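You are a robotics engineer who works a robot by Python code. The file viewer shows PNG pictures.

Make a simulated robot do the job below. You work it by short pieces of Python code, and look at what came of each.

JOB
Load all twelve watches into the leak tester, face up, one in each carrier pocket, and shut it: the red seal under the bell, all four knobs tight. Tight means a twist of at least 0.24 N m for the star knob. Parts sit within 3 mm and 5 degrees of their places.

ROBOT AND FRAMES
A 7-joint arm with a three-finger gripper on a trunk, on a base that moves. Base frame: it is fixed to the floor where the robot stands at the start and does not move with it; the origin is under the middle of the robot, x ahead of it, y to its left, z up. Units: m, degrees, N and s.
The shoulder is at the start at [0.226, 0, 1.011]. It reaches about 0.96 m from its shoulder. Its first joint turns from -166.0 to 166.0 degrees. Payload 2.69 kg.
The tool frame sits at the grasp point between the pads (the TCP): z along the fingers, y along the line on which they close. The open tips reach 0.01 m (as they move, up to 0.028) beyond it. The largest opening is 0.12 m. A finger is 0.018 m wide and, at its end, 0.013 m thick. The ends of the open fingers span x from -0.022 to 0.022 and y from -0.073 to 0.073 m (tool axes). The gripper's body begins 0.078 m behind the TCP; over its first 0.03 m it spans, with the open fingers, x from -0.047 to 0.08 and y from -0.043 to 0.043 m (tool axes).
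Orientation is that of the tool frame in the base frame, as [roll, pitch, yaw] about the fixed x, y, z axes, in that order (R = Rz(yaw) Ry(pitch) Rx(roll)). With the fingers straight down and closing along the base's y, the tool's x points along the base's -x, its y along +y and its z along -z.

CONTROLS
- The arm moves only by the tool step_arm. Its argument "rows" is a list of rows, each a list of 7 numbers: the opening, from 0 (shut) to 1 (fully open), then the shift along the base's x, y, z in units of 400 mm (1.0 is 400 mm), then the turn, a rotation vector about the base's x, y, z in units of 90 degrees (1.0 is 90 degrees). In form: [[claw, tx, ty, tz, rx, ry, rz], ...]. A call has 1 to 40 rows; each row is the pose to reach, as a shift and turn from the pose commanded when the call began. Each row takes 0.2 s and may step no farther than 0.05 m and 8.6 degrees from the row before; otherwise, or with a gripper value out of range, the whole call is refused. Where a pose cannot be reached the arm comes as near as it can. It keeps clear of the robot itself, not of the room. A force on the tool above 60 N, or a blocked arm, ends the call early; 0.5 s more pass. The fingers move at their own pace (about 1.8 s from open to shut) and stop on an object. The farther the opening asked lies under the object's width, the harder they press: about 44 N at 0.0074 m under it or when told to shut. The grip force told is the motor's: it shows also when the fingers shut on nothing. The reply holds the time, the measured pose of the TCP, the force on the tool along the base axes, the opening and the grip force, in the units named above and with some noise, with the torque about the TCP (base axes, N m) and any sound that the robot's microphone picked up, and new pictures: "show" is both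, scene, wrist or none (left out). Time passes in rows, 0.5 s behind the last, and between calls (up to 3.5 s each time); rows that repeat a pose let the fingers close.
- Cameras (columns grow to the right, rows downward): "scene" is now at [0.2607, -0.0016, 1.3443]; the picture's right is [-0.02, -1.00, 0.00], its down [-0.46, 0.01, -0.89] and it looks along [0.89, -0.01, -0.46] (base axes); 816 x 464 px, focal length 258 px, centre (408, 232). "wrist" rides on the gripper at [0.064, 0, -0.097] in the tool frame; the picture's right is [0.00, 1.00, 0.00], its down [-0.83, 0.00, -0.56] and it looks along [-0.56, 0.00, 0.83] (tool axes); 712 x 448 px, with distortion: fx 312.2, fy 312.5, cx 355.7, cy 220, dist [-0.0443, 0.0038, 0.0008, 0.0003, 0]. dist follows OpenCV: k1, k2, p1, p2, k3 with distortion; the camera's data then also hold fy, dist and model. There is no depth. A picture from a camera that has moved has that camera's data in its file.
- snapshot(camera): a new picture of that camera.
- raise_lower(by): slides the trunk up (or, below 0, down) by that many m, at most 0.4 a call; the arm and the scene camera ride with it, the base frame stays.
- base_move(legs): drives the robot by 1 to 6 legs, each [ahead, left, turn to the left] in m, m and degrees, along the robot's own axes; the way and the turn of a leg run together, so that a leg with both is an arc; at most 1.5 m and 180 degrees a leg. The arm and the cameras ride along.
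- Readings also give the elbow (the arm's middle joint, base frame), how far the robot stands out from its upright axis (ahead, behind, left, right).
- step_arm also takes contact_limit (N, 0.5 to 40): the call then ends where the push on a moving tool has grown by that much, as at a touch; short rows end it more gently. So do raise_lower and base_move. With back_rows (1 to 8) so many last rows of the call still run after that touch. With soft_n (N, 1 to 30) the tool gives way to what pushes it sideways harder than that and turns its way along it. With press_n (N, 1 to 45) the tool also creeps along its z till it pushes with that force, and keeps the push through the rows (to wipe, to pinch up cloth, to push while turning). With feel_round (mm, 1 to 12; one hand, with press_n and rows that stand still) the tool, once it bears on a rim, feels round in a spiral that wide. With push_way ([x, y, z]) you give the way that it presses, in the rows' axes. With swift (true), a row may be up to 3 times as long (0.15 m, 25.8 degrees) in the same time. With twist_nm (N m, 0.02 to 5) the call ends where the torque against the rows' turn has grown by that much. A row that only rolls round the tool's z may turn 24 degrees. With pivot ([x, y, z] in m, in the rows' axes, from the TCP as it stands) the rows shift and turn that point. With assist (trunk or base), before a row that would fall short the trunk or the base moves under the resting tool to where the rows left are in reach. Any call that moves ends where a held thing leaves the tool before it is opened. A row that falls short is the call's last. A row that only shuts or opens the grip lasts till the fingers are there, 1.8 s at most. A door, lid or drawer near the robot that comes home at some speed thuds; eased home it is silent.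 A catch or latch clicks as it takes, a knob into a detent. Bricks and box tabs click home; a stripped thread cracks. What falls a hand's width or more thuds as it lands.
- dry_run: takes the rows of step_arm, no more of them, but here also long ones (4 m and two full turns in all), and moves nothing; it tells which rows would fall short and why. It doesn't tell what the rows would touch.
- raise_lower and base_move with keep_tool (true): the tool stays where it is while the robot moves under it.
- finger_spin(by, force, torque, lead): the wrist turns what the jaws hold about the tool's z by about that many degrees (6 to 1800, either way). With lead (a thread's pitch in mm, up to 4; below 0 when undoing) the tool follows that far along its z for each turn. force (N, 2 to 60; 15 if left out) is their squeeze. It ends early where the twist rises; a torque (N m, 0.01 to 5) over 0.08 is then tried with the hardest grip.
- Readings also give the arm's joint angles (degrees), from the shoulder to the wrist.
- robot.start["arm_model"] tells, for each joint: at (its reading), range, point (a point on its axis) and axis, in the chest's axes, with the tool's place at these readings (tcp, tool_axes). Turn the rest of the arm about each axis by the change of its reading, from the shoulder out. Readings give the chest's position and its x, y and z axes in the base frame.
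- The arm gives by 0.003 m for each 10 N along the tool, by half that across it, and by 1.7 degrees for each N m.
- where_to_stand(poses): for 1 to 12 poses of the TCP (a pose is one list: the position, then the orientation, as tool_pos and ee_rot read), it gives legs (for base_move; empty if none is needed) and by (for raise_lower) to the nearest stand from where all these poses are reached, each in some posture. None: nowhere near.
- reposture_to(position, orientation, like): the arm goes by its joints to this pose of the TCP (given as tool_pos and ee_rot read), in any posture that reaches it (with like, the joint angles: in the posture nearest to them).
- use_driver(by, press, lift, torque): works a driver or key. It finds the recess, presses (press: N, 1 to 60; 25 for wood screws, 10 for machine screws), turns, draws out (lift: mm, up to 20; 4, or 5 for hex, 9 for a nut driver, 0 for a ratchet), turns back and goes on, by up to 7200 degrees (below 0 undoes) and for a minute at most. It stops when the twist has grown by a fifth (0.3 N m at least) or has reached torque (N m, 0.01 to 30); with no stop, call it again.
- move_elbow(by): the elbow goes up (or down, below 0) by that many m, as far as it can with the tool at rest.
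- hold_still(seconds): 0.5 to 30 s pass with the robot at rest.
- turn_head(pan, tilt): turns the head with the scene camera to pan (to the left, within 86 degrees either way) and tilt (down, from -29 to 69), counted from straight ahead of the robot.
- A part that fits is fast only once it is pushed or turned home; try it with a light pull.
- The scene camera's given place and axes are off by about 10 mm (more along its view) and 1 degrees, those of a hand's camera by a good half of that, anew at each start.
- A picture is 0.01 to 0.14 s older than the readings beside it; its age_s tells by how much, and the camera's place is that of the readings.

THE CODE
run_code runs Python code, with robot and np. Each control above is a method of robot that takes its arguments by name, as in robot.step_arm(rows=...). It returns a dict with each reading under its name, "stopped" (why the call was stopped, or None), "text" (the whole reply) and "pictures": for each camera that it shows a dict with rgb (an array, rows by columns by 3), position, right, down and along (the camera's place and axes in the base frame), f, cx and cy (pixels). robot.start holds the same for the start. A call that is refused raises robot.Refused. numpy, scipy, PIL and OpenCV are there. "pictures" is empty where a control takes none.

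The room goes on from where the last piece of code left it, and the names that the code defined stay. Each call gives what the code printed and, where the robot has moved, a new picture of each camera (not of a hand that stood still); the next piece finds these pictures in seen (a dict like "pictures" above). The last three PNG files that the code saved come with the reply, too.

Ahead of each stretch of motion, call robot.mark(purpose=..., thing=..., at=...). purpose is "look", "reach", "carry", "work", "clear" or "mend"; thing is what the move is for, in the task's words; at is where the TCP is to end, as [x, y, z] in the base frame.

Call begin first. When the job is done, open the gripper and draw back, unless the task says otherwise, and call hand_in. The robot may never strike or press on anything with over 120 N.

Request:
begin()

```text
The code runs in /workdir/runs/start0.
clock: 0.0
tool_pos: [0.513, 0.1312, 0.9997]
ee_rot: [-180.0, 0.0, -180.0]
force: [-0.1, -0.1, -0.1]
torque: [0.0, 0.01, 0.03]
finger_gap: 0.1202
grasp_force: 0.0
joint angles: [-91.1, 103.3, 56.8, 126.4, 58.4, 107.0, 135.8]
elbow: [0.2483, 0.3491, 1.1125]
trunk travel left (down, up): [-0.588, 0.025]
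robot x, y, heading: [0.0018, 0.0006, -0.1]
stands out: [0.564, 0.306, 0.42, 0.306]
chest position: [0.125, -0.0012, 1.0095]
chest axes: [[1.0, 0.0, 0.0], [0.0, 1.0, 0.0], [0.0, 0.0, 1.0]]
head pan, tilt: [-0.9, 27.5]
at 0 s; pictures: scene, wrist
```

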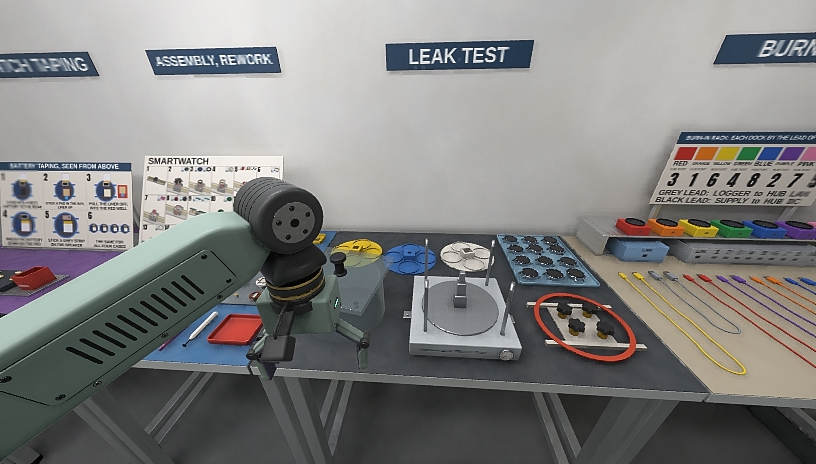

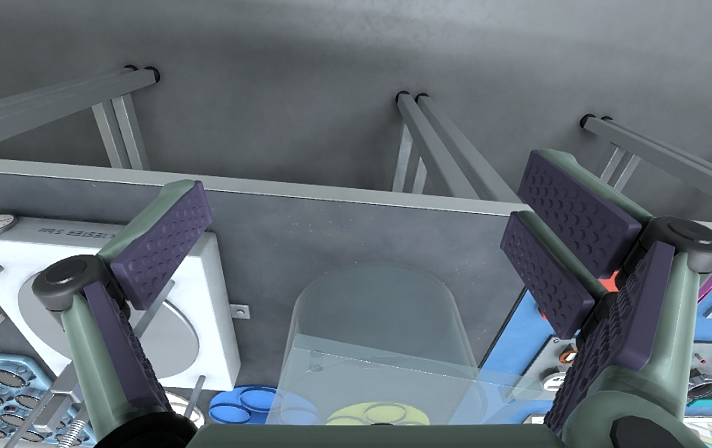

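```python
from PIL import Image
import cv2, os
print(os.getcwd())
print(robot.start.keys())
print(robot.start['text'])
for k,v in robot.start['pictures'].items():
    print(k,{a:b for a,b in v.items() if a!='rgb'})
print(robot.start['arm_model'])
def crop(pic,x0,y0,x1,y1,s,name):
    im=Image.fromarray(pic['rgb'] if isinstance(pic,dict) else pic).crop((x0,y0,x1,y1))
    im=im.resize((int((x1-x0)*s),int((y1-y0)*s)),Image.LANCZOS); im.save(name); return name
S0=robot.start['pictures']['scene']
crop(S0,300,210,520,380,5,'a.png')
crop(S0,480,210,680,380,5,'b.png')
```

```text
/workdir/runs/start0
dict_keys(['stopped', 'text', 'clock', 'tool_pos', 'ee_rot', 'force', 'torque', 'finger_gap', 'grasp_force', 'joint angles', 'elbow', 'trunk travel left (down, up)', 'robot x, y, heading', 'stands out', 'chest position', 'chest axes', 'head pan, tilt', 'pictures', 'arm_model'])
clock: 0.0
tool_pos: [0.513, 0.1312, 0.9997]
ee_rot: [-180.0, 0.0, -180.0]
force: [-0.1, -0.1, -0.1]
torque: [0.0, 0.01, 0.03]
finger_gap: 0.1202
grasp_force: 0.0
joint angles: [-91.1, 103.3, 56.8, 126.4, 58.4, 107.0, 135.8]
elbow: [0.2483, 0.3491, 1.1125]
trunk travel left (down, up): [-0.588, 0.025]
robot x, y, heading: [0.0018, 0.0006, -0.1]
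stands out: [0.564, 0.306, 0.42, 0.306]
chest position: [0.125, -0.0012, 1.0095]
chest axes: [[1.0, 0.0, 0.0], [0.0, 1.0, 0.0], [0.0, 0.0, 1.0]]
head pan, tilt: [-0.9, 27.5]
scene {'position': array([ 0.2607, -0.0016,  1.3443]), 'right': array([-0.0154, -0.9999,  0.    ]), 'down': array([-0.4614,  0.0071, -0.8872]), 'along': array([ 0.8871, -0.0136, -0.4614]), 'f': 257.5, 'cx': 408.0, 'cy': 232.0, 'age_s': 0.042}
wrist {'position': array([0.4491, 0.1313, 1.0957]), 'right': array([-5.e-03,  1.e+00, -7.e-04]), 'down': array([0.8316, 0.0045, 0.5555]), 'along': array([ 0.5555,  0.0022, -0.8316]), 'f': 312.2, 'cx': 355.7, 'cy': 220.0, 'fy': 312.5, 'dist': array([-0.0443,  0.0038,  0.0008,  0.0003,  0.    ]), 'model': 'radial', 'age_s': 0.044}
{'at': [-91.1, 103.28, 56.79, 126.43, 58.38, 107.0, 135.84], 'range': [[-164.0, 164.0], [-66.0, 124.0], [-147.0, 147.0], [2.0, 147.0], [-164.0, 164.0], [-115.0, 115.0], [-172.0, 172.0]], 'point': [[0.1, 0.0, 0.1], [0.1, 0.0, 0.0], [0.098, 0.1051, 0.0248], [0.1229, 0.3464, 0.1015], [0.219, 0.295, 0.1529], [0.3869, 0.132, 0.2245], [0.3869, 0.132, 0.1545]], 'axis': [[0.0, 0.0, -1.0], [0.9998, 0.0192, 0.0], [-0.0186, 0.9731, 0.2297], [0.5439, 0.2027, -0.8143], [0.6861, -0.6661, 0.2925], [0.6966, 0.7175, 0.0], [0.0001, 0.0, -1.0]], 'slides': [False, False, False, False, False, False, False], 'tcp': [0.3869, 0.1319, -0.0109], 'tool_axes': [[-1.0, -0.0001, -0.0001], [-0.0001, 1.0, 0.0], [0.0001, 0.0, -1.0]]}
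at 0 s; pictures: a.png, b.png
```

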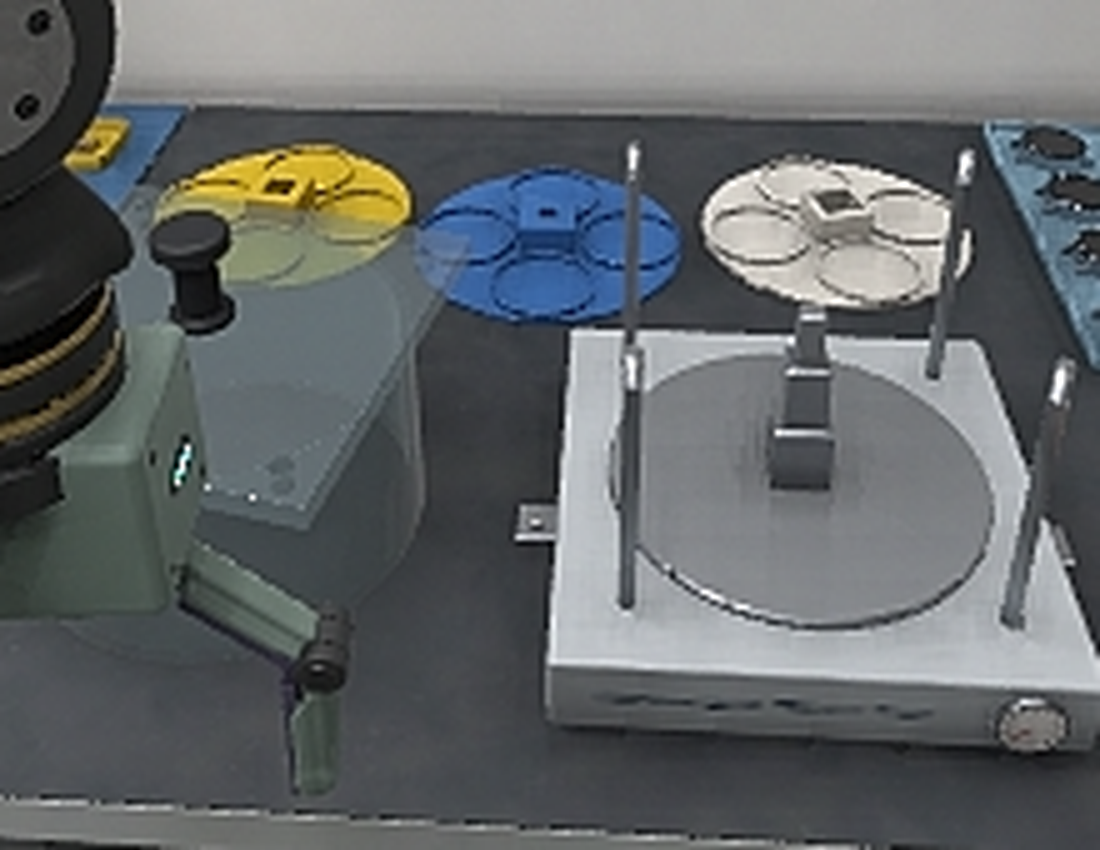

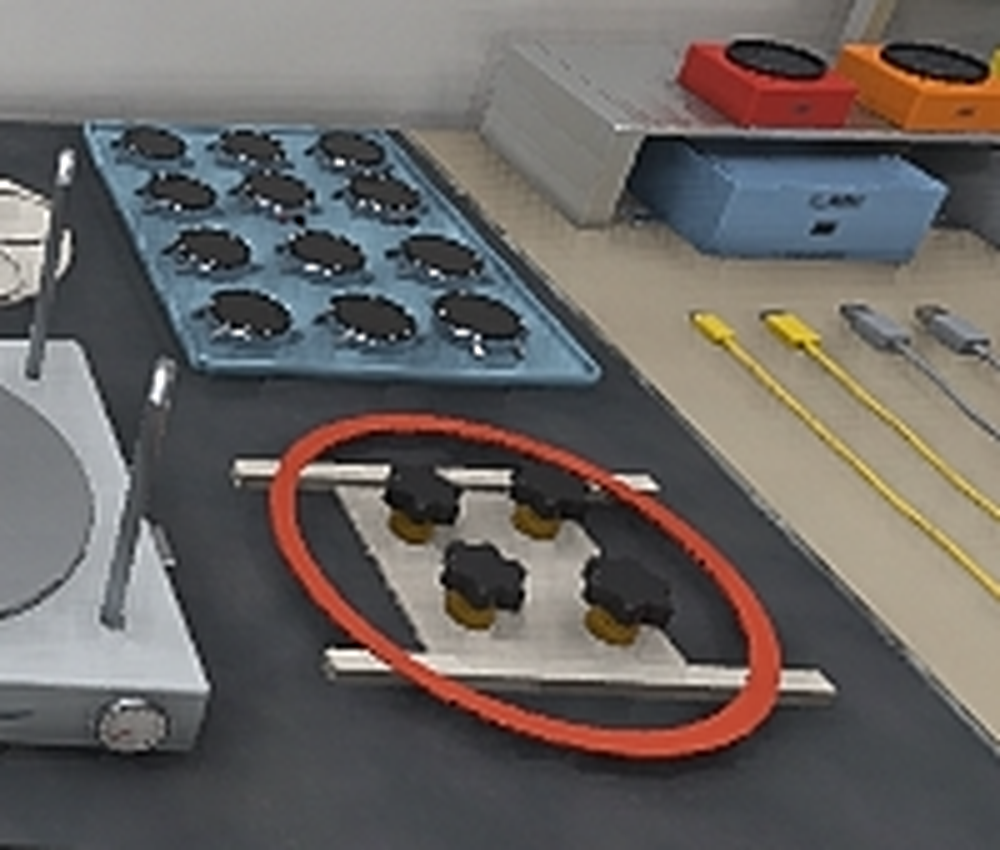

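```python
import numpy as np
from scipy.spatial.transform import Rotation as Rot
np.set_printoptions(precision=4,suppress=True,linewidth=160)
def ray(pic,u,v):
    if 'dist' in pic and pic['dist'] is not None:
        K=np.array([[pic['f'],0,pic['cx']],[0,pic['fy'],pic['cy']],[0,0,1]])
        p=cv2.undistortPoints(np.array([[[u,v]]],float),K,np.array(pic['dist']))[0,0]
    else: p=((u-pic['cx'])/pic['f'],(v-pic['cy'])/pic['f'])
    d=p[0]*np.array(pic['right'])+p[1]*np.array(pic['down'])+np.array(pic['along'])
    return np.array(pic['position']),d/np.linalg.norm(d)
def onz(pic,u,v,z):
    o,d=ray(pic,u,v); return o+d*(z-o[2])/d[2]
def proj(pic,P):
    P=np.atleast_2d(P)-np.array(pic['position'])
    X=np.stack([P@pic['right'],P@pic['down'],P@pic['along']],1)
    x=X[:,0]/X[:,2];y=X[:,1]/X[:,2]
    if 'dist' in pic:
        k1,k2,p1,p2,k3=pic['dist'];r2=x*x+y*y;k=1+k1*r2+k2*r2*r2
        xd=x*k+2*p1*x*y+p2*(r2+2*x*x); yd=y*k+p1*(r2+2*y*y)+2*p2*x*y
        return np.stack([pic['f']*xd+pic['cx'],pic['fy']*yd+pic['cy']],1)
    return np.stack([pic['f']*x+pic['cx'],pic['f']*y+pic['cy']],1)
def tri(obs):
    A=np.zeros((3,3));b=np.zeros(3);rs=[]
    for pic,u,v in obs:
        o,d=ray(pic,u,v);M=np.eye(3)-np.outer(d,d);A+=M;b+=M@o;rs.append((o,M))
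    P=np.linalg.solve(A,b);return P,[round(float(np.linalg.norm(M@(P-o))),4) for o,M in rs]
def snap(cam,n=6):
    ps=[]
    for i in range(n):
        r=robot.snapshot(camera=cam)
        ps.append(r['pictures'][cam] if 'pictures' in r else r)
    p=dict(ps[-1]); p['rgb']=np.mean([q['rgb'].astype(float) for q in ps],0).round().astype(np.uint8)
    for k in ['position','right','down','along']: p[k]=np.mean([q[k] for q in ps],0)
    return p
r=robot.snapshot(camera='scene'); print(r.keys()); print(r['text'])
S0=snap('scene',8); W0=snap('wrist',8)
crop(S0,300,210,520,380,5,'a.png')
crop(W0,0,140,356,448,3,'b.png')
crop(W0,230,200,586,448,3,'c.png')
```

```text
dict_keys(['stopped', 'text', 'taken', 'pictures'])
taken
at 0 s; pictures: a.png, b.png, c.png
```

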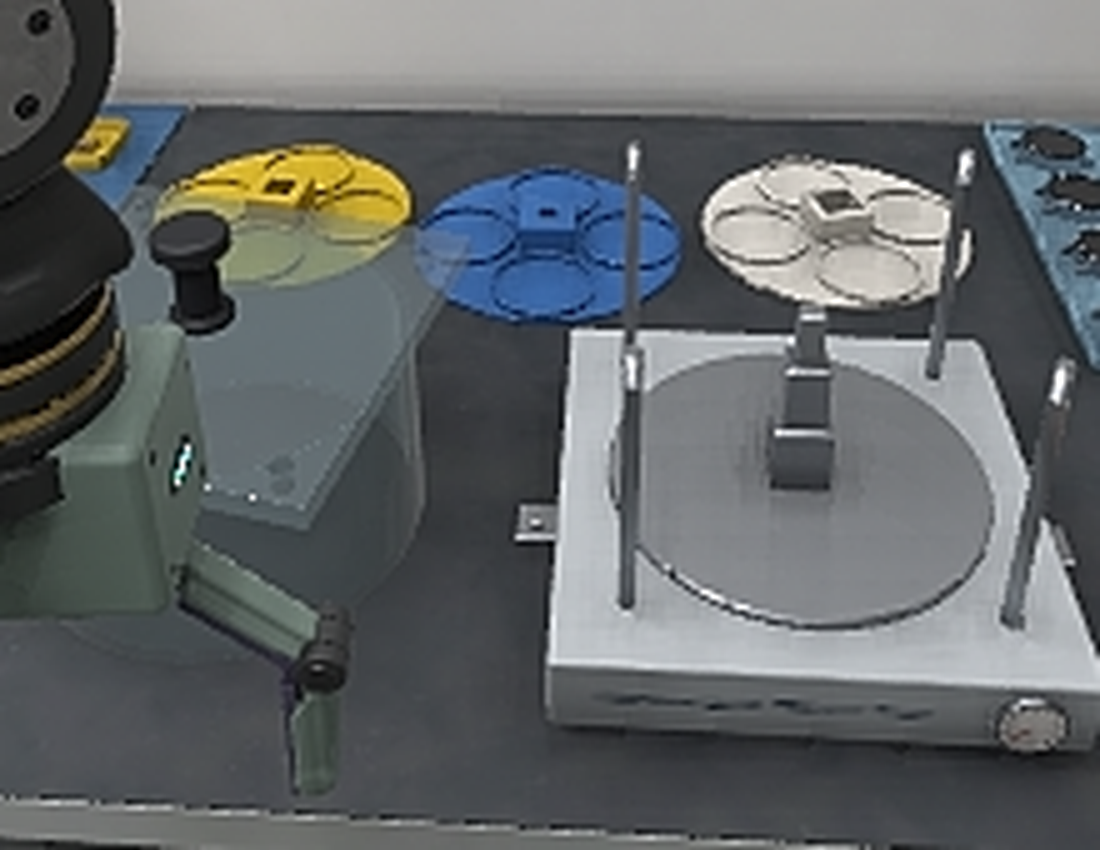

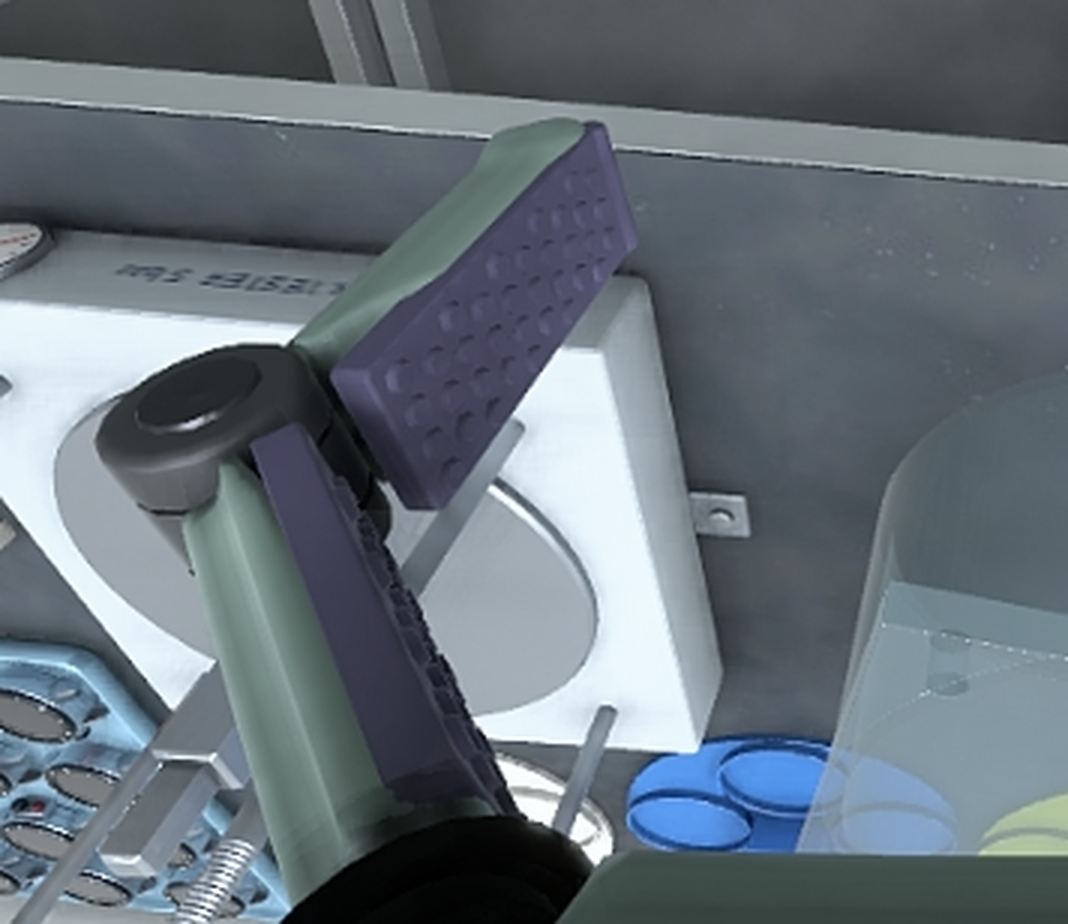

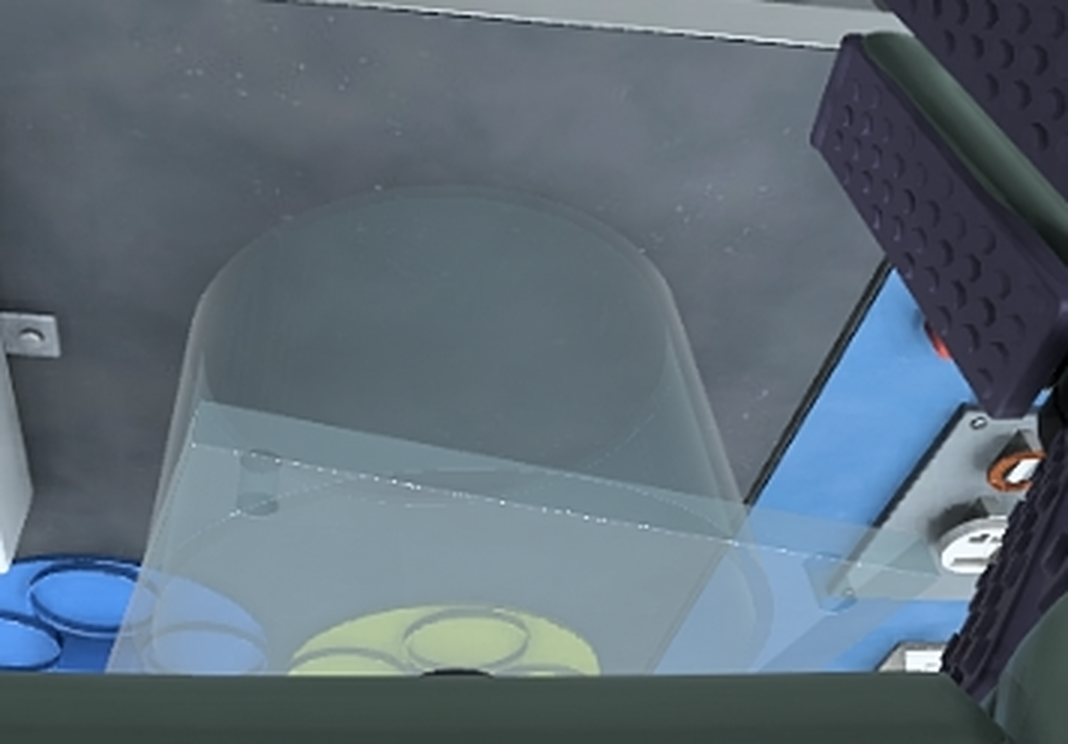

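```python
sa=lambda X,Y:(S0,300+X/5,210+Y/5)
sb=lambda X,Y:(S0,480+X/5,210+Y/5)
wb=lambda X,Y:(W0,X/3,140+Y/3)
wc=lambda X,Y:(W0,230+X/3,200+Y/3)
for n,o in dict(tab=[sa(537,523),wb(722,515)],
  fl_top=[sa(548,660),wb(603,350)], fl_bot=[sa(550,722),wb(648,278)], bl_top=[sa(571,330),wb(699,750)],
  rodFL=[sa(627,605),wb(514,425)], posttop=[sa(812,311),wb(128,868)], bellcorner=[sa(308,513),wc(193,443)], bellcornerlow=[sa(308,530),wc(202,402)],
  hole=[sa(280,465),wc(258,505)]).items():
    print(n,tri(o))
```

```text
tab (array([ 0.7546, -0.008 ,  0.8439]), [0.0014, 0.0014])
fl_top (array([ 0.6389, -0.011 ,  0.879 ]), [0.003, 0.003])
fl_bot (array([ 0.6392, -0.0118,  0.8398]), [0.0023, 0.0023])
bl_top (array([ 0.8663, -0.0298,  0.8829]), [0.0017, 0.0017])
rodFL (array([ 0.6667, -0.0469,  0.882 ]), [0.0017, 0.0017])
posttop (array([ 0.7395, -0.1347,  0.9881]), [0.002, 0.002])
bellcorner (array([0.6503, 0.0871, 0.9595]), [0.0012, 0.0012])
bellcornerlow (array([0.6515, 0.0878, 0.948 ]), [0.0004, 0.0004])
hole (array([0.6744, 0.1017, 0.9619]), [0.0004, 0.0004])
at 0 s; pictures: none, as the robot has not moved
```

```python
def P(n,o,z): 
    p=onz(*o,z); print(n,p); return p
P('white hub',sa(838,200),0.865);P('blue hub',sa(548,212),0.865);P('yellow hub',sa(278,187),0.865)
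P('white L',sa(700,225),0.843);P('white R',sa(975,245),0.843);P('blue L',sa(413,245),0.843);P('blue R',sa(682,245),0.843);P('blue F',sa(545,323),0.843);P('blue B',sa(548,167),0.843)
for n,xy in dict(FL=(627,605),FR=(1012,627),BR=(933,377)).items(): P('rod'+n,sa(*xy),0.881)
P('postbase',sa(802,488),0.886)
P('disc L',sa(610,470),.886);P('disc R',sa(995,510),.886);P('disc F',sa(820,625),.886);P('disc B',sa(790,355),.886)
for xy in [(250,313),(372,318),(480,318),(210,247),(325,250),(442,255),(182,190),(278,188),(383,193),(155,143),(252,146),(352,148)]: P('watch',sb(*xy),0.856)
for xy in [(420,490),(548,488),(482,572),(627,585)]: P('knob',sb(*xy),0.87)
for xy in [(270,500),(782,660),(420,413),(640,757)]: P('seal',sb(*xy),0.855)
for xy in [(233,465),(657,480),(325,655),(835,682)]: P('bar',sb(*xy),0.85)
P('bell knob',sa(190,232),1.0)
P('table front',(S0,400,375),.84);P('table front',(S0,700,393),.84);P('table back',(S0,400,232),.84);P('table back',(S0,550,235),.84)
```

```text
white hub [ 1.0402 -0.2255  0.865 ]
blue hub [ 1.0274 -0.019   0.865 ]
yellow hub [1.0644 0.1757 0.865 ]
white L [ 1.0433 -0.1288  0.843 ]
white R [ 1.0143 -0.3187  0.843 ]
blue L [1.0204 0.076  0.843 ]
blue R [ 1.0175 -0.1129  0.843 ]
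blue F [ 0.9289 -0.015   0.843 ]
blue B [ 1.1284 -0.0211  0.843 ]
rodFL [ 0.6698 -0.0469  0.881 ]
rodFR [ 0.6552 -0.2154  0.881 ]
rodBR [ 0.8255 -0.2294  0.881 ]
postbase [ 0.7359 -0.1381  0.886 ]
disc L [ 0.7499 -0.0442  0.886 ]
disc R [ 0.7198 -0.2284  0.886 ]
disc F [ 0.6533 -0.1297  0.886 ]
disc B [ 0.8398 -0.1517  0.886 ]
watch [ 0.9161 -0.3965  0.856 ]
watch [ 0.9097 -0.4707  0.856 ]
watch [ 0.9087 -0.5384  0.856 ]
watch [ 0.9909 -0.4018  0.856 ]
watch [ 0.9861 -0.4785  0.856 ]
watch [ 0.9789 -0.5546  0.856 ]
watch [ 1.0661 -0.412   0.856 ]
watch [ 1.0678 -0.4837  0.856 ]
watch [ 1.0596 -0.5573  0.856 ]
watch [ 1.1373 -0.4185  0.856 ]
watch [ 1.1313 -0.4924  0.856 ]
watch [ 1.1269 -0.5688  0.856 ]
knob [ 0.747  -0.4064  0.87  ]
knob [ 0.7474 -0.4725  0.87  ]
knob [ 0.6935 -0.4061  0.87  ]
knob [ 0.6847 -0.4692  0.87  ]
seal [ 0.7565 -0.3372  0.855 ]
seal [ 0.6545 -0.5241  0.855 ]
seal [ 0.8223 -0.4526  0.855 ]
seal [ 0.6076 -0.4259  0.855 ]
bar [ 0.7877 -0.3322  0.85  ]
bar [ 0.7729 -0.5546  0.85  ]
bar [ 0.6644 -0.322   0.85  ]
bar [ 0.6465 -0.5438  0.85  ]
bell knob [0.7957 0.1618 1.    ]
table front [0.5944 0.0097 0.84  ]
table front [ 0.5491 -0.5689  0.84  ]
table back [1.2308 0.0175 0.84  ]
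table back [ 1.1942 -0.6055  0.84  ]
at 0 s; pictures: none, as the robot has not moved
```

```python
for uv in [(131,68),(152,73),(403,97),(422,99),(587,120),(607,120)]: P('foot',(W0,*uv),0.01)
dn=[180,0,180]
print(robot.where_to_stand(poses=[[1.127,-0.569,0.875]+dn,[1.137,-0.418,0.875]+dn,[0.745,-0.138,0.92]+dn,[0.69,-0.138,0.92]+dn]))
print(robot.where_to_stand(poses=[[1.127,-0.569,0.875]+dn,[1.064,0.176,0.88]+dn,[0.745,-0.138,0.92]+dn,[0.69,-0.138,0.92]+dn]))
print(robot.where_to_stand(poses=[[1.04,-0.225,0.88]+dn,[1.064,0.176,0.88]+dn,[0.745,-0.138,0.92]+dn,[0.69,-0.138,0.92]+dn]))
crop(S0,200,330,760,464,2.5,'a.png')
```

```text
foot [ 0.5855 -0.5974  0.01  ]
foot [ 0.6021 -0.5322  0.01  ]
foot [0.6807 0.2893 0.01  ]
foot [0.6865 0.3535 0.01  ]
foot [0.7455 0.9475 0.01  ]
foot [0.7434 1.0211 0.01  ]
{'stopped': None, 'text': 'legs: [[0.375, -0.225, 0.0], [0.0, 0.0, -30.0]]\nby: 0.0', 'legs': [[0.375, -0.225, 0.0], [0.0, 0.0, -30.0]], 'by': 0.0, 'pictures': {}}
{'stopped': None, 'text': 'legs: None\nby: None', 'legs': None, 'by': None, 'pictures': {}}
{'stopped': None, 'text': 'legs: [[0.375, 0.075, 0.0]]\nby: 0.0', 'legs': [[0.375, 0.075, 0.0]], 'by': 0.0, 'pictures': {}}
at 0 s; pictures: scene, wrist, a.png
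```

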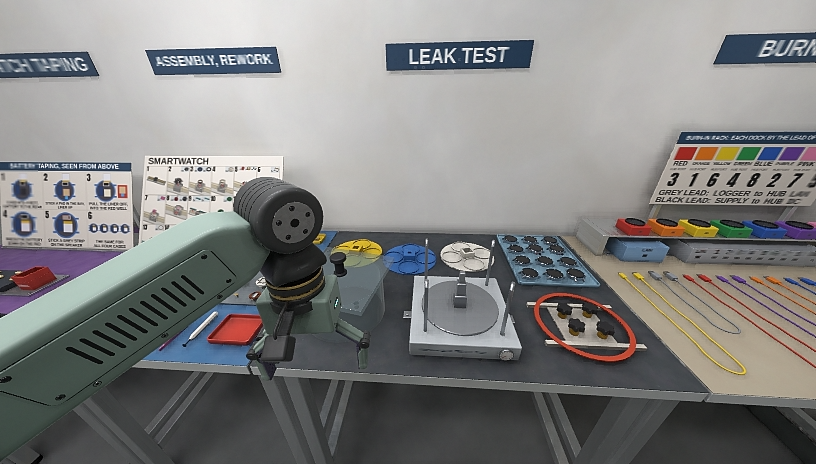

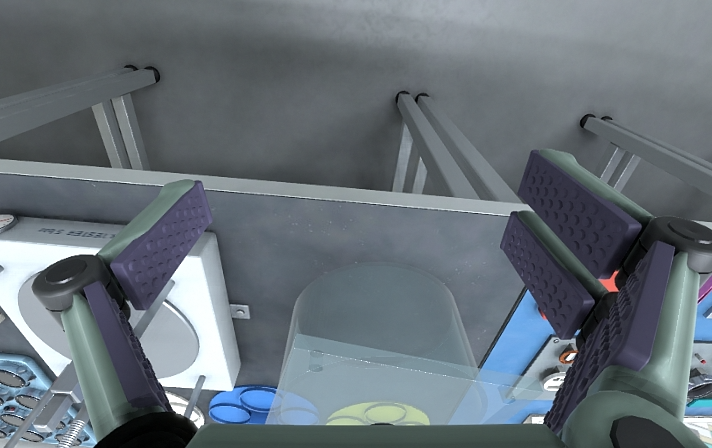

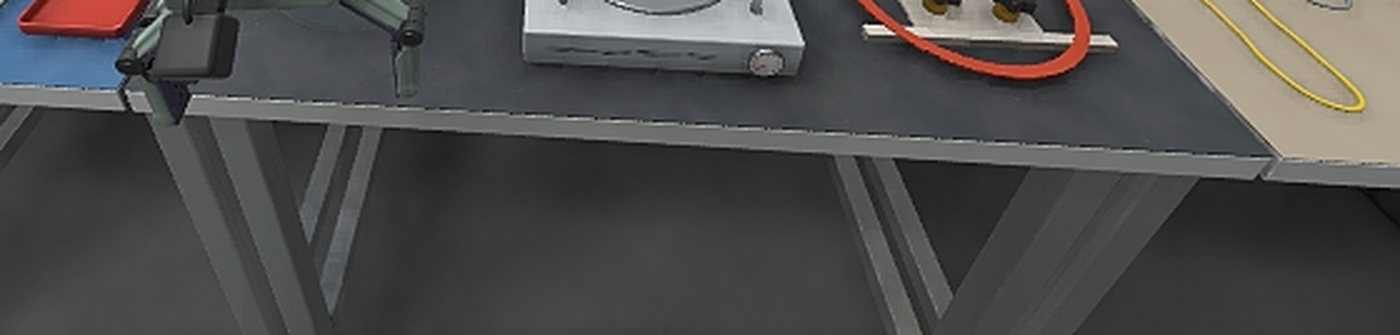

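```python
robot.mark(purpose='look',thing='leak tester',at=[0.513,0.131,1.0])
r=robot.turn_head(pan=-10,tilt=58); print(r['text'])
S1=snap('scene',6)
print({a:b for a,b in S1.items() if a!='rgb'})
crop(S1,0,0,816,464,1.8,'a.png')
```

```text
clock: 1.4
tool_pos: [0.5131, 0.1313, 0.9996]
ee_rot: [-180.0, 0.0, -180.0]
force: [-0.9, -0.5, -0.5]
torque: [0.03, -0.03, 0.01]
finger_gap: 0.1202
grasp_force: 0.2
joint angles: [-91.1, 103.3, 56.8, 126.4, 58.4, 107.0, 135.8]
elbow: [0.2483, 0.3491, 1.1125]
trunk travel left (down, up): [-0.588, 0.025]
robot x, y, heading: [0.0018, 0.0006, -0.1]
stands out: [0.564, 0.306, 0.42, 0.306]
chest position: [0.125, -0.0012, 1.0095]
chest axes: [[1.0, 0.0, 0.0], [0.0, 1.0, 0.0], [0.0, 0.0, 1.0]]
head pan, tilt: [-9.9, 57.9]
{'position': array([ 0.2318, -0.0132,  1.2949]), 'right': array([-0.1726, -0.985 ,  0.    ]), 'down': array([-0.8348,  0.1463, -0.5308]), 'along': array([ 0.5228, -0.0916, -0.8475]), 'f': 257.5, 'cx': 408.0, 'cy': 232.0, 'age_s': 0.04}
at 1 s; pictures: scene, wrist, a.png
```

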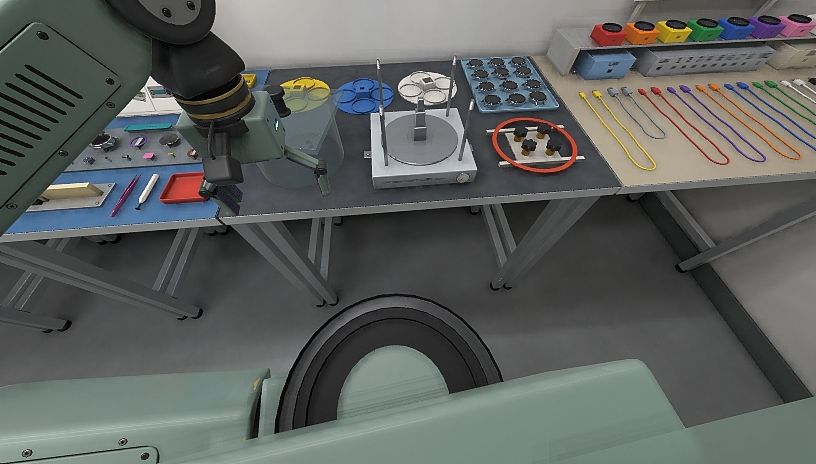

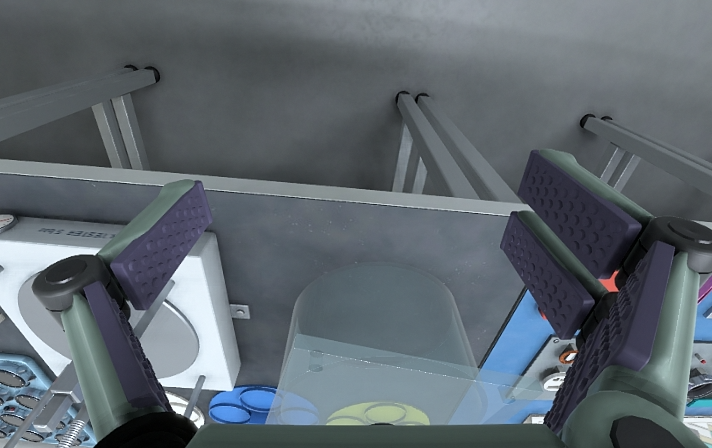

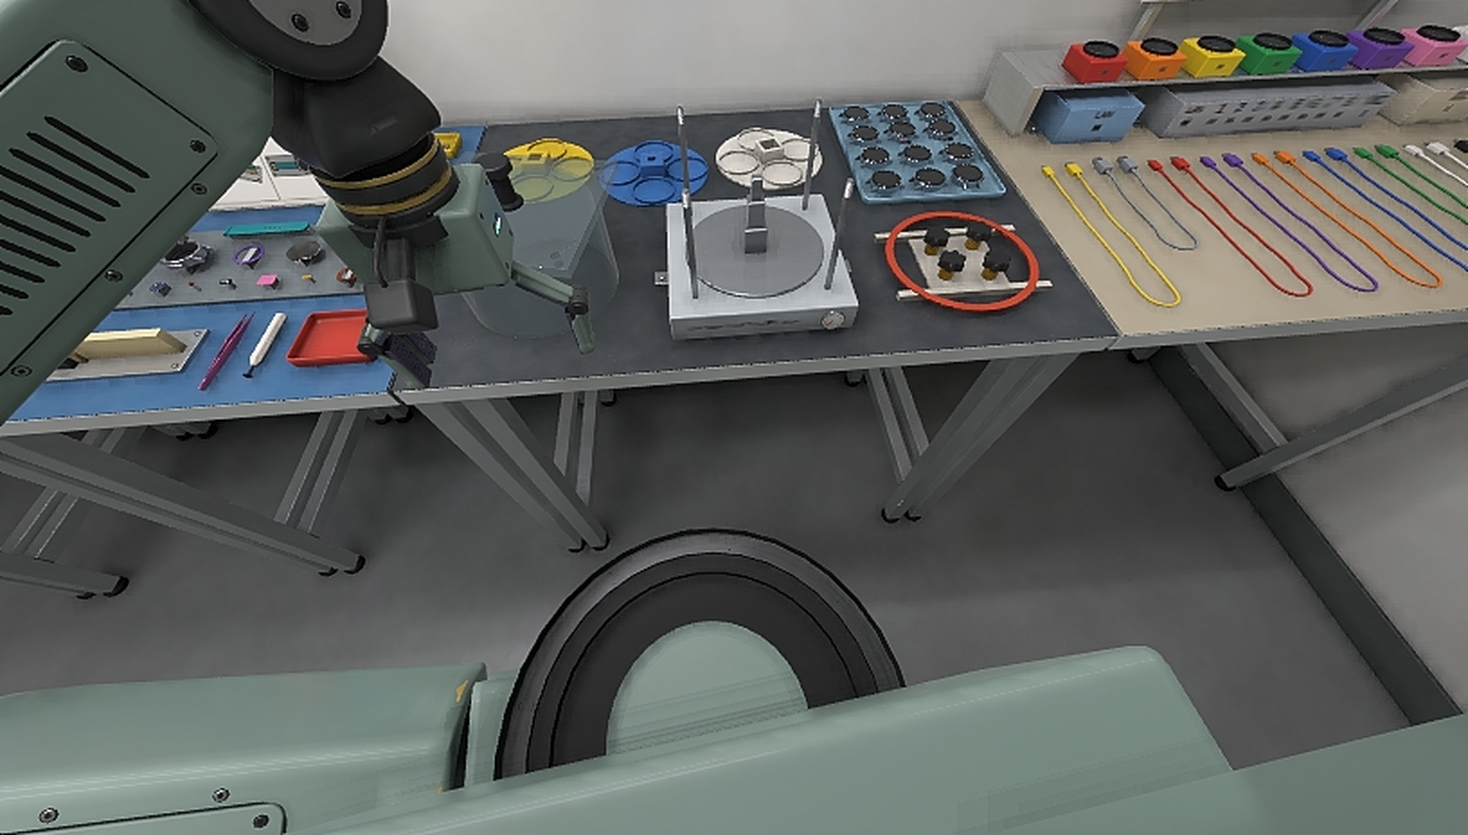

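```python
AM=robot.start['arm_model']
Q0=np.array(AM['at']);PT=np.array(AM['point']);AX=np.array(AM['axis']);AX=AX/np.linalg.norm(AX,axis=1)[:,None]
RNG=np.array(AM['range']);TCP0=np.array(AM['tcp']);RT0=np.array(AM['tool_axes']).T
def rodr(a,t):
    K=np.array([[0,-a[2],a[1]],[a[2],0,-a[0]],[-a[1],a[0],0]]);return np.eye(3)+np.sin(t)*K+(1-np.cos(t))*K@K
def fk(q):
    R=np.eye(3);t=np.zeros(3);pts=[];axs=[]
    for i in range(7):
        pts.append(R@PT[i]+t);axs.append(R@AX[i])
        Ri=rodr(AX[i],np.radians(q[i]-Q0[i]));t=R@(PT[i]-Ri@PT[i])+t;R=R@Ri
    return R@TCP0+t,R@RT0,np.array(pts),np.array(axs)
p,R,pts,axs=fk(np.zeros(7));print(p,R,pts,axs,sep='\n')
def Rdown(yaw): return Rot.from_euler('xyz',[180,0,180+yaw],degrees=True).as_matrix()
from scipy.optimize import least_squares
def ik(p,R,q0,ez=None,w=1e-3):
    def f(q):
        a,b,pts,_=fk(q)
        e=[(a-p)*10,Rot.from_matrix(b@R.T).as_rotvec(),w*np.radians(q-q0)]
        if ez is not None: e.append([0.05*(pts[3,2]-ez)])
        return np.concatenate(e)
    s=least_squares(f,np.clip(q0,RNG[:,0]+.01,RNG[:,1]-.01),bounds=(RNG[:,0],RNG[:,1]),x_scale=30,max_nfev=60)
    a,b,pts,_=fk(s.x)
    return s.x,np.linalg.norm(a-p),np.degrees(np.linalg.norm(Rot.from_matrix(b@R.T).as_rotvec())),pts
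for d in [0.2,0.25,0.3,0.35,0.4,0.5,0.6,0.68,0.7,0.715]:
    for z in [0.87,0.92,1.05,1.15]:
        q,e,er,pts=ik(np.array([0.1+d,0,z-1.034]),Rdown(0),Q0,ez=0.2)
        print(d,z,q.round(0),round(e,4),round(er,1),pts[3].round(2))
```

```text
[ 0.0999 -0.0001 -0.9553]
[[-1.      0.     -0.0001]
 [ 0.      1.     -0.    ]
 [ 0.0001 -0.     -1.    ]]
[[ 0.1     0.      0.1   ]
 [ 0.1     0.      0.    ]
 [ 0.1    -0.     -0.108 ]
 [ 0.1353 -0.     -0.36  ]
 [ 0.1    -0.     -0.4752]
 [ 0.0999 -0.     -0.7199]
 [ 0.0999 -0.     -0.7899]]
[[ 0.      0.     -1.    ]
 [ 0.     -1.      0.    ]
 [-0.     -0.0001 -1.    ]
 [-0.     -1.      0.    ]
 [-0.0001  0.     -1.    ]
 [ 0.     -1.     -0.    ]
 [-0.0001 -0.     -1.    ]]
0.2 0.87 [-79. 121.  83. 147.  54.  74. 119.] 0.0109 13.0 [0.19 0.29 0.19]
0.2 0.92 [-86. 120.  68. 147.  48.  80. 119.] 0.008 8.8 [0.15 0.3  0.19]
0.2 1.05 [-93. 119.  42. 138.  35.  94. 119.] 0.0 0.0 [0.11 0.3  0.2 ]
0.2 1.15 [-83. 119.  34. 123.  31. 110. 113.] 0.0 0.0 [0.16 0.3  0.2 ]
0.25 0.87 [-80. 122.  82. 147.  63.  68. 117.] 0.002 2.6 [0.19 0.29 0.2 ]
0.25 0.92 [-85. 122.  70. 146.  56.  74. 118.] 0.0 0.0 [0.16 0.3  0.2 ]
0.25 1.05 [-86. 120.  50. 133.  42.  94. 120.] 0.0 0.0 [0.15 0.3  0.2 ]
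0.25 1.15 [-77. 120.  41. 118.  38. 110. 115.] 0.0 0.0 [0.19 0.29 0.2 ]
0.3 0.87 [-75. 123.  87. 141.  65.  67. 118.] 0.0 0.0 [0.21 0.28 0.2 ]
0.3 0.92 [-78. 122.  77. 138.  59.  75. 121.] 0.0 0.0 [0.19 0.29 0.2 ]
0.3 1.05 [-79. 121.  58. 126.  47.  94. 122.] 0.0 0.0 [0.19 0.29 0.2 ]
0.3 1.15 [-71. 120.  48. 112.  43. 111. 119.] 0.0 0.0 [0.22 0.28 0.2 ]
0.35 0.87 [-69. 124.  92. 132.  65.  67. 123.] 0.0 0.0 [0.24 0.27 0.2 ]
0.35 0.92 [-72. 123.  83. 130.  60.  75. 124.] 0.0 0.0 [0.23 0.27 0.2 ]
0.35 1.05 [-72. 121.  64. 118.  51.  95. 125.] 0.0 0.0 [0.22 0.28 0.2 ]
0.35 1.15 [-66. 120.  54. 105.  49. 111. 123.] 0.0 0.0 [0.25 0.26 0.2 ]
0.4 0.87 [-62. 124.  97. 123.  63.  67. 127.] 0.0 0.0 [0.27 0.25 0.2 ]
0.4 0.92 [-65. 123.  89. 121.  60.  75. 128.] 0.0 0.0 [0.26 0.26 0.2 ]
0.4 1.05 [-66. 122.  71. 110.  54.  95. 129.] 0.0 0.0 [0.25 0.26 0.2 ]
0.4 1.15 [-60. 121.  60.  96.  53. 111. 127.] 0.0 0.0 [0.28 0.24 0.2 ]
0.5 0.87 [-48. 124. 109. 103.  58.  68. 138.] 0.0 0.0 [0.33 0.21 0.19]
0.5 0.92 [-51. 124. 101. 101.  57.  75. 138.] 0.0 0.0 [0.32 0.21 0.2 ]
0.5 1.05 [-52. 123.  84.  90.  57.  95. 139.] 0.0 0.0 [0.31 0.21 0.2 ]
0.5 1.15 [-46. 122.  72.  76.  61. 112. 139.] 0.0 0.0 [0.33 0.19 0.2 ]
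0.6 0.87 [-32. 121. 122.  78.  50.  70. 151.] 0.0 0.0 [0.38 0.15 0.17]
0.6 0.92 [-33. 124. 119.  76.  49.  76. 152.] 0.0 0.0 [0.37 0.14 0.19]
0.6 1.05 [-34. 123. 100.  63.  57.  97. 152.] 0.0 0.0 [0.37 0.14 0.19]
0.6 1.15 [-25. 123.  91.  43.  65. 113. 157.] 0.0 0.0 [0.39 0.1  0.2 ]
0.68 0.87 [-17. 114. 136.  49.  41.  77. 164.] 0.0 0.0 [0.43 0.08 0.13]
0.68 0.92 [-17. 117. 133.  46.  41.  83. 165.] 0.0 0.0 [0.43 0.07 0.14]
0.68 1.05 [ -8. 110.  86.  15.  89. 110. 172.] 0.0003 0.4 [0.44 0.01 0.13]
0.68 1.15 [ -8. 118.  84.  14.  90. 109. 172.] 0.0073 9.3 [0.42 0.01 0.17]
0.7 0.87 [-10. 112. 147.  38.  31.  79. 170.] 0.0 0.0 [0.44 0.04 0.11]
0.7 0.92 [-12. 111. 133.  33.  43.  88. 169.] 0.0 0.0 [0.44 0.05 0.11]
0.7 1.05 [ -8. 110.  85.  15.  90. 106. 172.] 0.0034 4.5 [0.44 0.01 0.12]
0.7 1.15 [ -8. 118.  85.  14.  90. 105. 172.] 0.0101 13.1 [0.42 0.01 0.17]
0.715 0.87 [ -8. 105. 137.  24.  41.  86. 172.] 0.0 0.0 [0.45 0.03 0.07]
0.715 0.92 [ -8. 100.  89.  16.  88.  99. 172.] 0.0004 0.5 [0.46 0.01 0.06]
0.715 1.05 [ -8. 110.  86.  14.  90. 103. 172.] 0.0056 7.4 [0.44 0.01 0.12]
0.715 1.15 [ -8. 117.  85.  14.  90. 102. 172.] 0.0121 15.9 [0.42 0.01 0.17]
at 1 s; pictures: none, as the robot has not moved
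```

```python
s1=lambda X,Y:(S1,X/1.8,Y/1.8)
def zat(o,xy):
    c,d=ray(*o);t=np.dot(np.array(xy)-c[:2],d[:2])/np.dot(d[:2],d[:2]);return c+t*d
print(zat(sa(633,348),(0.6698,-0.0469)),zat(sa(1066,362),(0.6552,-0.2154)),zat(sa(967,150),(0.8255,-0.2294)))
print(zat(sa(812,311),(0.745,-0.138)))
print(robot.dry_run(rows=[[1,0,0,0.3,0,0,0]]))
print(robot.dry_run(rows=[[1,0.3,-0.3,0.3,0,0,1]]))
crop(S1,270,45,500,200,5,'a.png')
crop(S1,440,45,620,190,6,'b.png')
```

```text
[ 0.67   -0.0448  1.0246] [ 0.6568 -0.2124  1.0261] [ 0.8266 -0.2266  1.0254]
[ 0.7458 -0.1353  0.9859]
{'stopped': None, 'text': "would fall short: row 1 (row 1: the arm would meet the robot's body; short by 0.012 m and 0.0 degrees; another posture of the arm reaches the last pose; with assist the robot looks for a place from which the rows are in reach)", 'would fall short': "row 1 (row 1: the arm would meet the robot's body; short by 0.012 m and 0.0 degrees; another posture of the arm reaches the last pose; with assist the robot looks for a place from which the rows are in reach)", 'pictures': {}}
{'stopped': None, 'text': 'every row is in reach', 'every row is in reach': '', 'pictures': {}}
at 1 s; pictures: scene, wrist, a.png, b.png
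```

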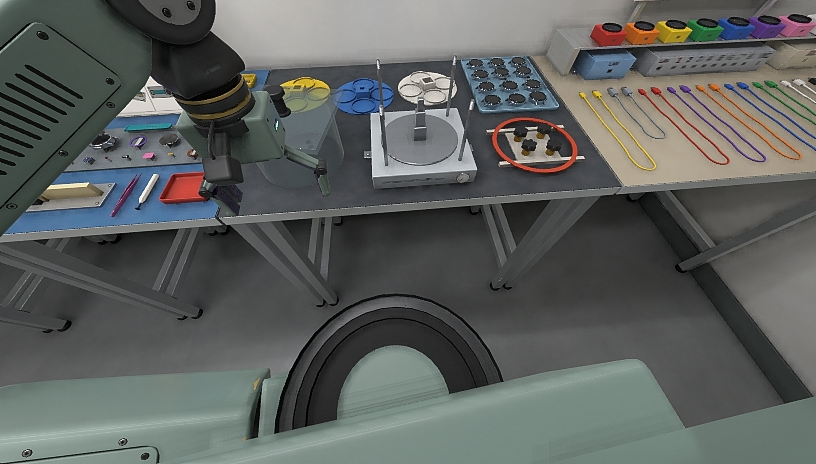

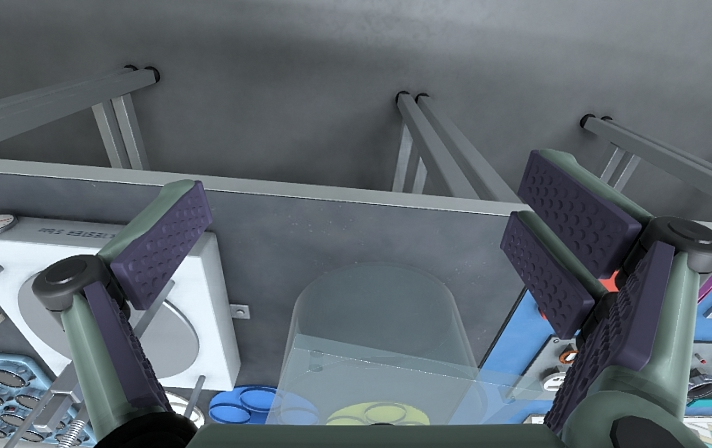

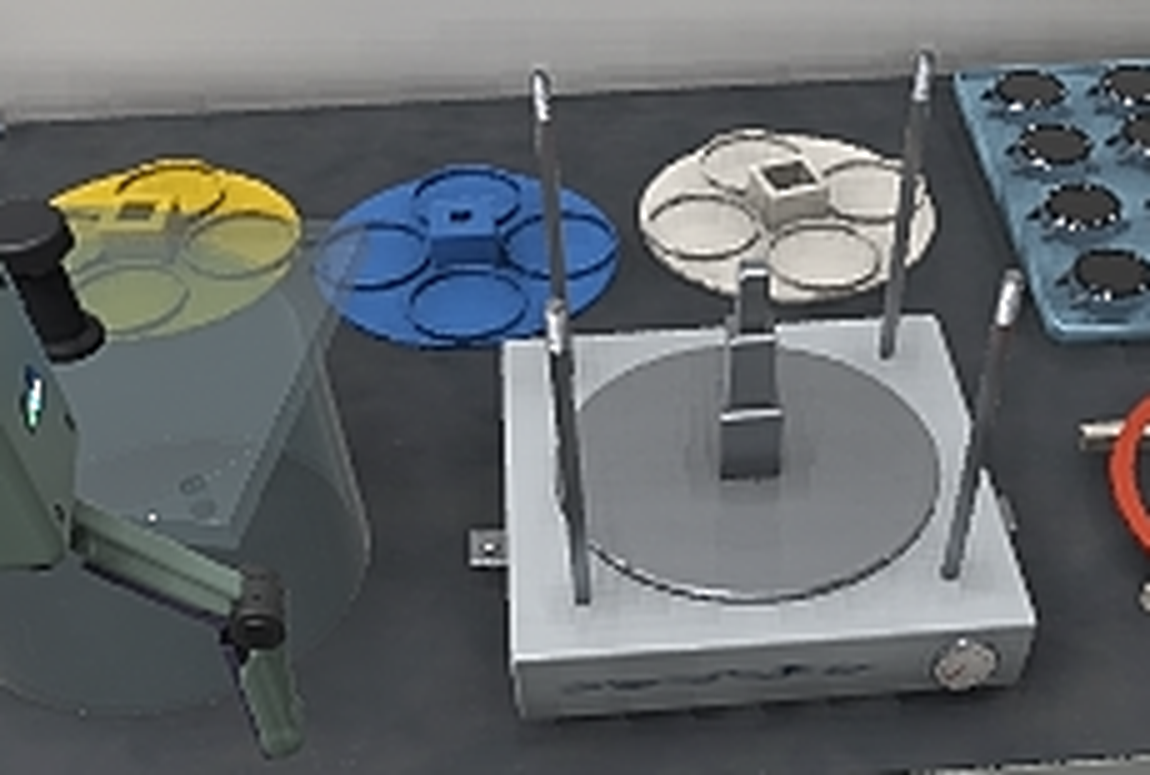

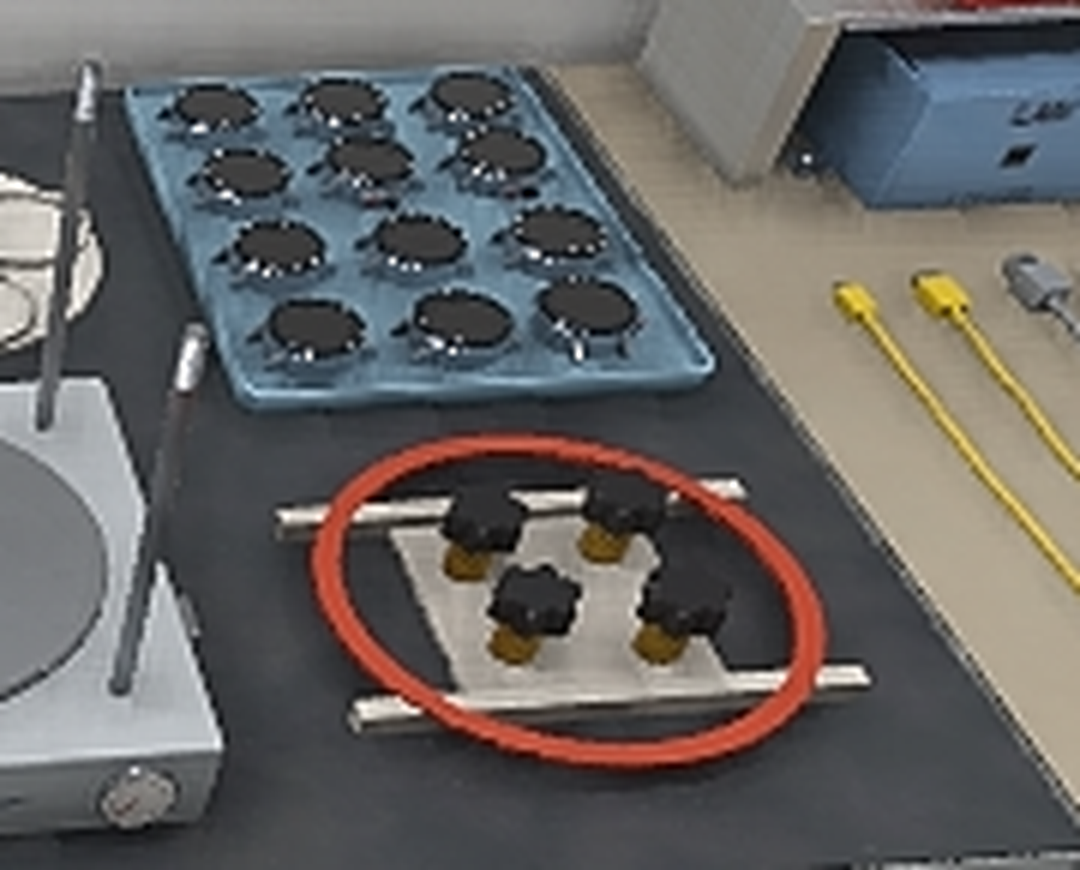

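```python
import pickle
class St: pass
st=St(); st.r=r; st.yaw=0.0; st.log=[]
def upd(r):
    if 'tool_pos' in r:
        st.r=r; R=tR(r); y=np.degrees(np.arctan2(-R[0,1],R[1,1])); st.yaw+= (y-st.yaw+180)%360-180
    return r
def tR(r=None):
    r=r or st.r; return Rot.from_euler('xyz',r['ee_rot'],degrees=True).as_matrix()
def tp(r=None): return np.array((r or st.r)['tool_pos'])
def brief(r):
    print('t',r['clock'],'pos',r['tool_pos'],'rot',r['ee_rot'],'yaw %.1f'%st.yaw,'F',r['force'],'T',r['torque'],'gap',r['finger_gap'],'gf',r['grasp_force'],'\n  q',r['joint angles'],'elbow',r['elbow'],'stopped',r['stopped'])
    known={'stopped','text','clock','tool_pos','ee_rot','force','torque','finger_gap','grasp_force','joint angles','elbow','trunk travel left (down, up)','robot x, y, heading','stands out','chest position','chest axes','head pan, tilt','pictures'}
    ex={k:v for k,v in r.items() if k not in known}
    if ex: print('  extra',ex)
def mkrows(wps,v=0.04,w=7.5,blend=0.03,tilt=None,minrows=2,hold=0):
    # wps: [x,y,z,yaw,gap]; a smooth path from the measured pose
    p0=tp();R0=tR();g0=st.g
    W=np.array([[*p0,st.yaw,g0]]+[list(x) for x in wps],float)
    seg=np.maximum(np.linalg.norm(np.diff(W[:,:3],axis=0),axis=1)/v,np.abs(np.diff(W[:,3]))/w);seg=np.maximum(seg,1e-3)
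    s=np.r_[0,np.cumsum(seg)];N=600;ss=np.linspace(0,s[-1],N)
    D=np.stack([np.interp(ss,s,W[:,k]) for k in range(5)],1)
    h=int(min(blend/v/s[-1]*N,N/4))
    if h>1 and len(wps)>1:
        pad=np.r_[2*D[0]-D[h:0:-1],D,2*D[-1]-D[-2:-h-2:-1]];k=np.bartlett(2*h+3)[1:-1];k/=k.sum()
        D=np.stack([np.convolve(pad[:,j],k,'valid') for j in range(5)],1)
    n=max(minrows,int(np.ceil(s[-1]+1.5)));ra=min(1.5,n/2)
    tt=np.linspace(0,n,2001);vel=np.minimum(1,np.minimum(tt,n-tt)/ra);u=np.cumsum(vel);u/=u[-1]
    rows=[];Rres=Rot.from_matrix((Rdown(0) if tilt is None else tilt@Rdown(0))@(Rot.from_euler('z',-st.yaw,degrees=True).as_matrix()@R0).T).as_rotvec()
    for i in range(1,n+1):
        ui=np.interp(i,tt,u);x=np.array([np.interp(ui*s[-1],ss,D[:,k]) for k in range(5)])
        Ri=Rot.from_euler('z',x[3],degrees=True)*Rot.from_rotvec(Rres*min(1,ui*2))*Rot.from_euler('z',-st.yaw,degrees=True)
        rows.append([float(np.clip(x[4]/0.12,0,1)),*((x[:3]-p0)/0.4),*(Ri.as_rotvec(degrees=True)/90)])
    rows+= [rows[-1]]*hold
    return [[float(a) for a in r_] for r_ in rows]
st.g=0.12
def go(wps,dry=False,quiet=False,v=0.04,w=7.5,blend=0.03,tilt=None,minrows=2,hold=0,**kw):
    rows=mkrows(wps,v,w,blend,tilt,minrows,hold)
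    d=robot.dry_run(rows=rows)['text']
    if dry or 'every row' not in d:
        print(len(rows),'rows; dry:',d); 
        if not dry: raise RuntimeError('not in reach')
        return
    y0=st.yaw
    r=robot.step_arm(rows=rows,**kw); st.g=wps[-1][4]
    if r['stopped'] is None: st.yaw=wps[-1][3]
    upd(r)
    if not quiet: brief(r)
    return r
PICS={}
def shot(name,cam='wrist',n=4):
    p=snap(cam,n);p['tp']=tp();p['tR']=tR();p['q']=np.array(st.r['joint angles']);p['base']=st.r['robot x, y, heading'];p['gap']=st.r['finger_gap'];PICS[name]=p;return p
upd(r); shot('w0'); PICS['s0']=S0;PICS['s1']=S1
robot.mark(purpose='reach',thing='red seal',at=[0.57,-0.065,1.09])
r=upd(robot.raise_lower(by=0.024)); brief(r); print(r['chest position'],r['trunk travel left (down, up)'])
go([[0.54,0.08,1.08,25,0.1],[0.57,-0.065,1.09,85,0.06]],dry=True)
```

```text
t 2.4 pos [0.5139, 0.1315, 1.0247] rot [-180.0, 0.0, -180.0] yaw 0.0 F [1.1, -0.2, -0.1] T [0.01, -0.01, -0.01] gap 0.1202 gf 0.1 
  q [-91.1, 103.4, 56.7, 126.3, 58.3, 107.0, 135.9] elbow [0.2517, 0.3452, 1.1368] stopped None
[0.1268, -0.0007, 1.0341] [-0.612, 0.001]
13 rows; dry: every row is in reach
at 2 s; pictures: scene, wrist
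```

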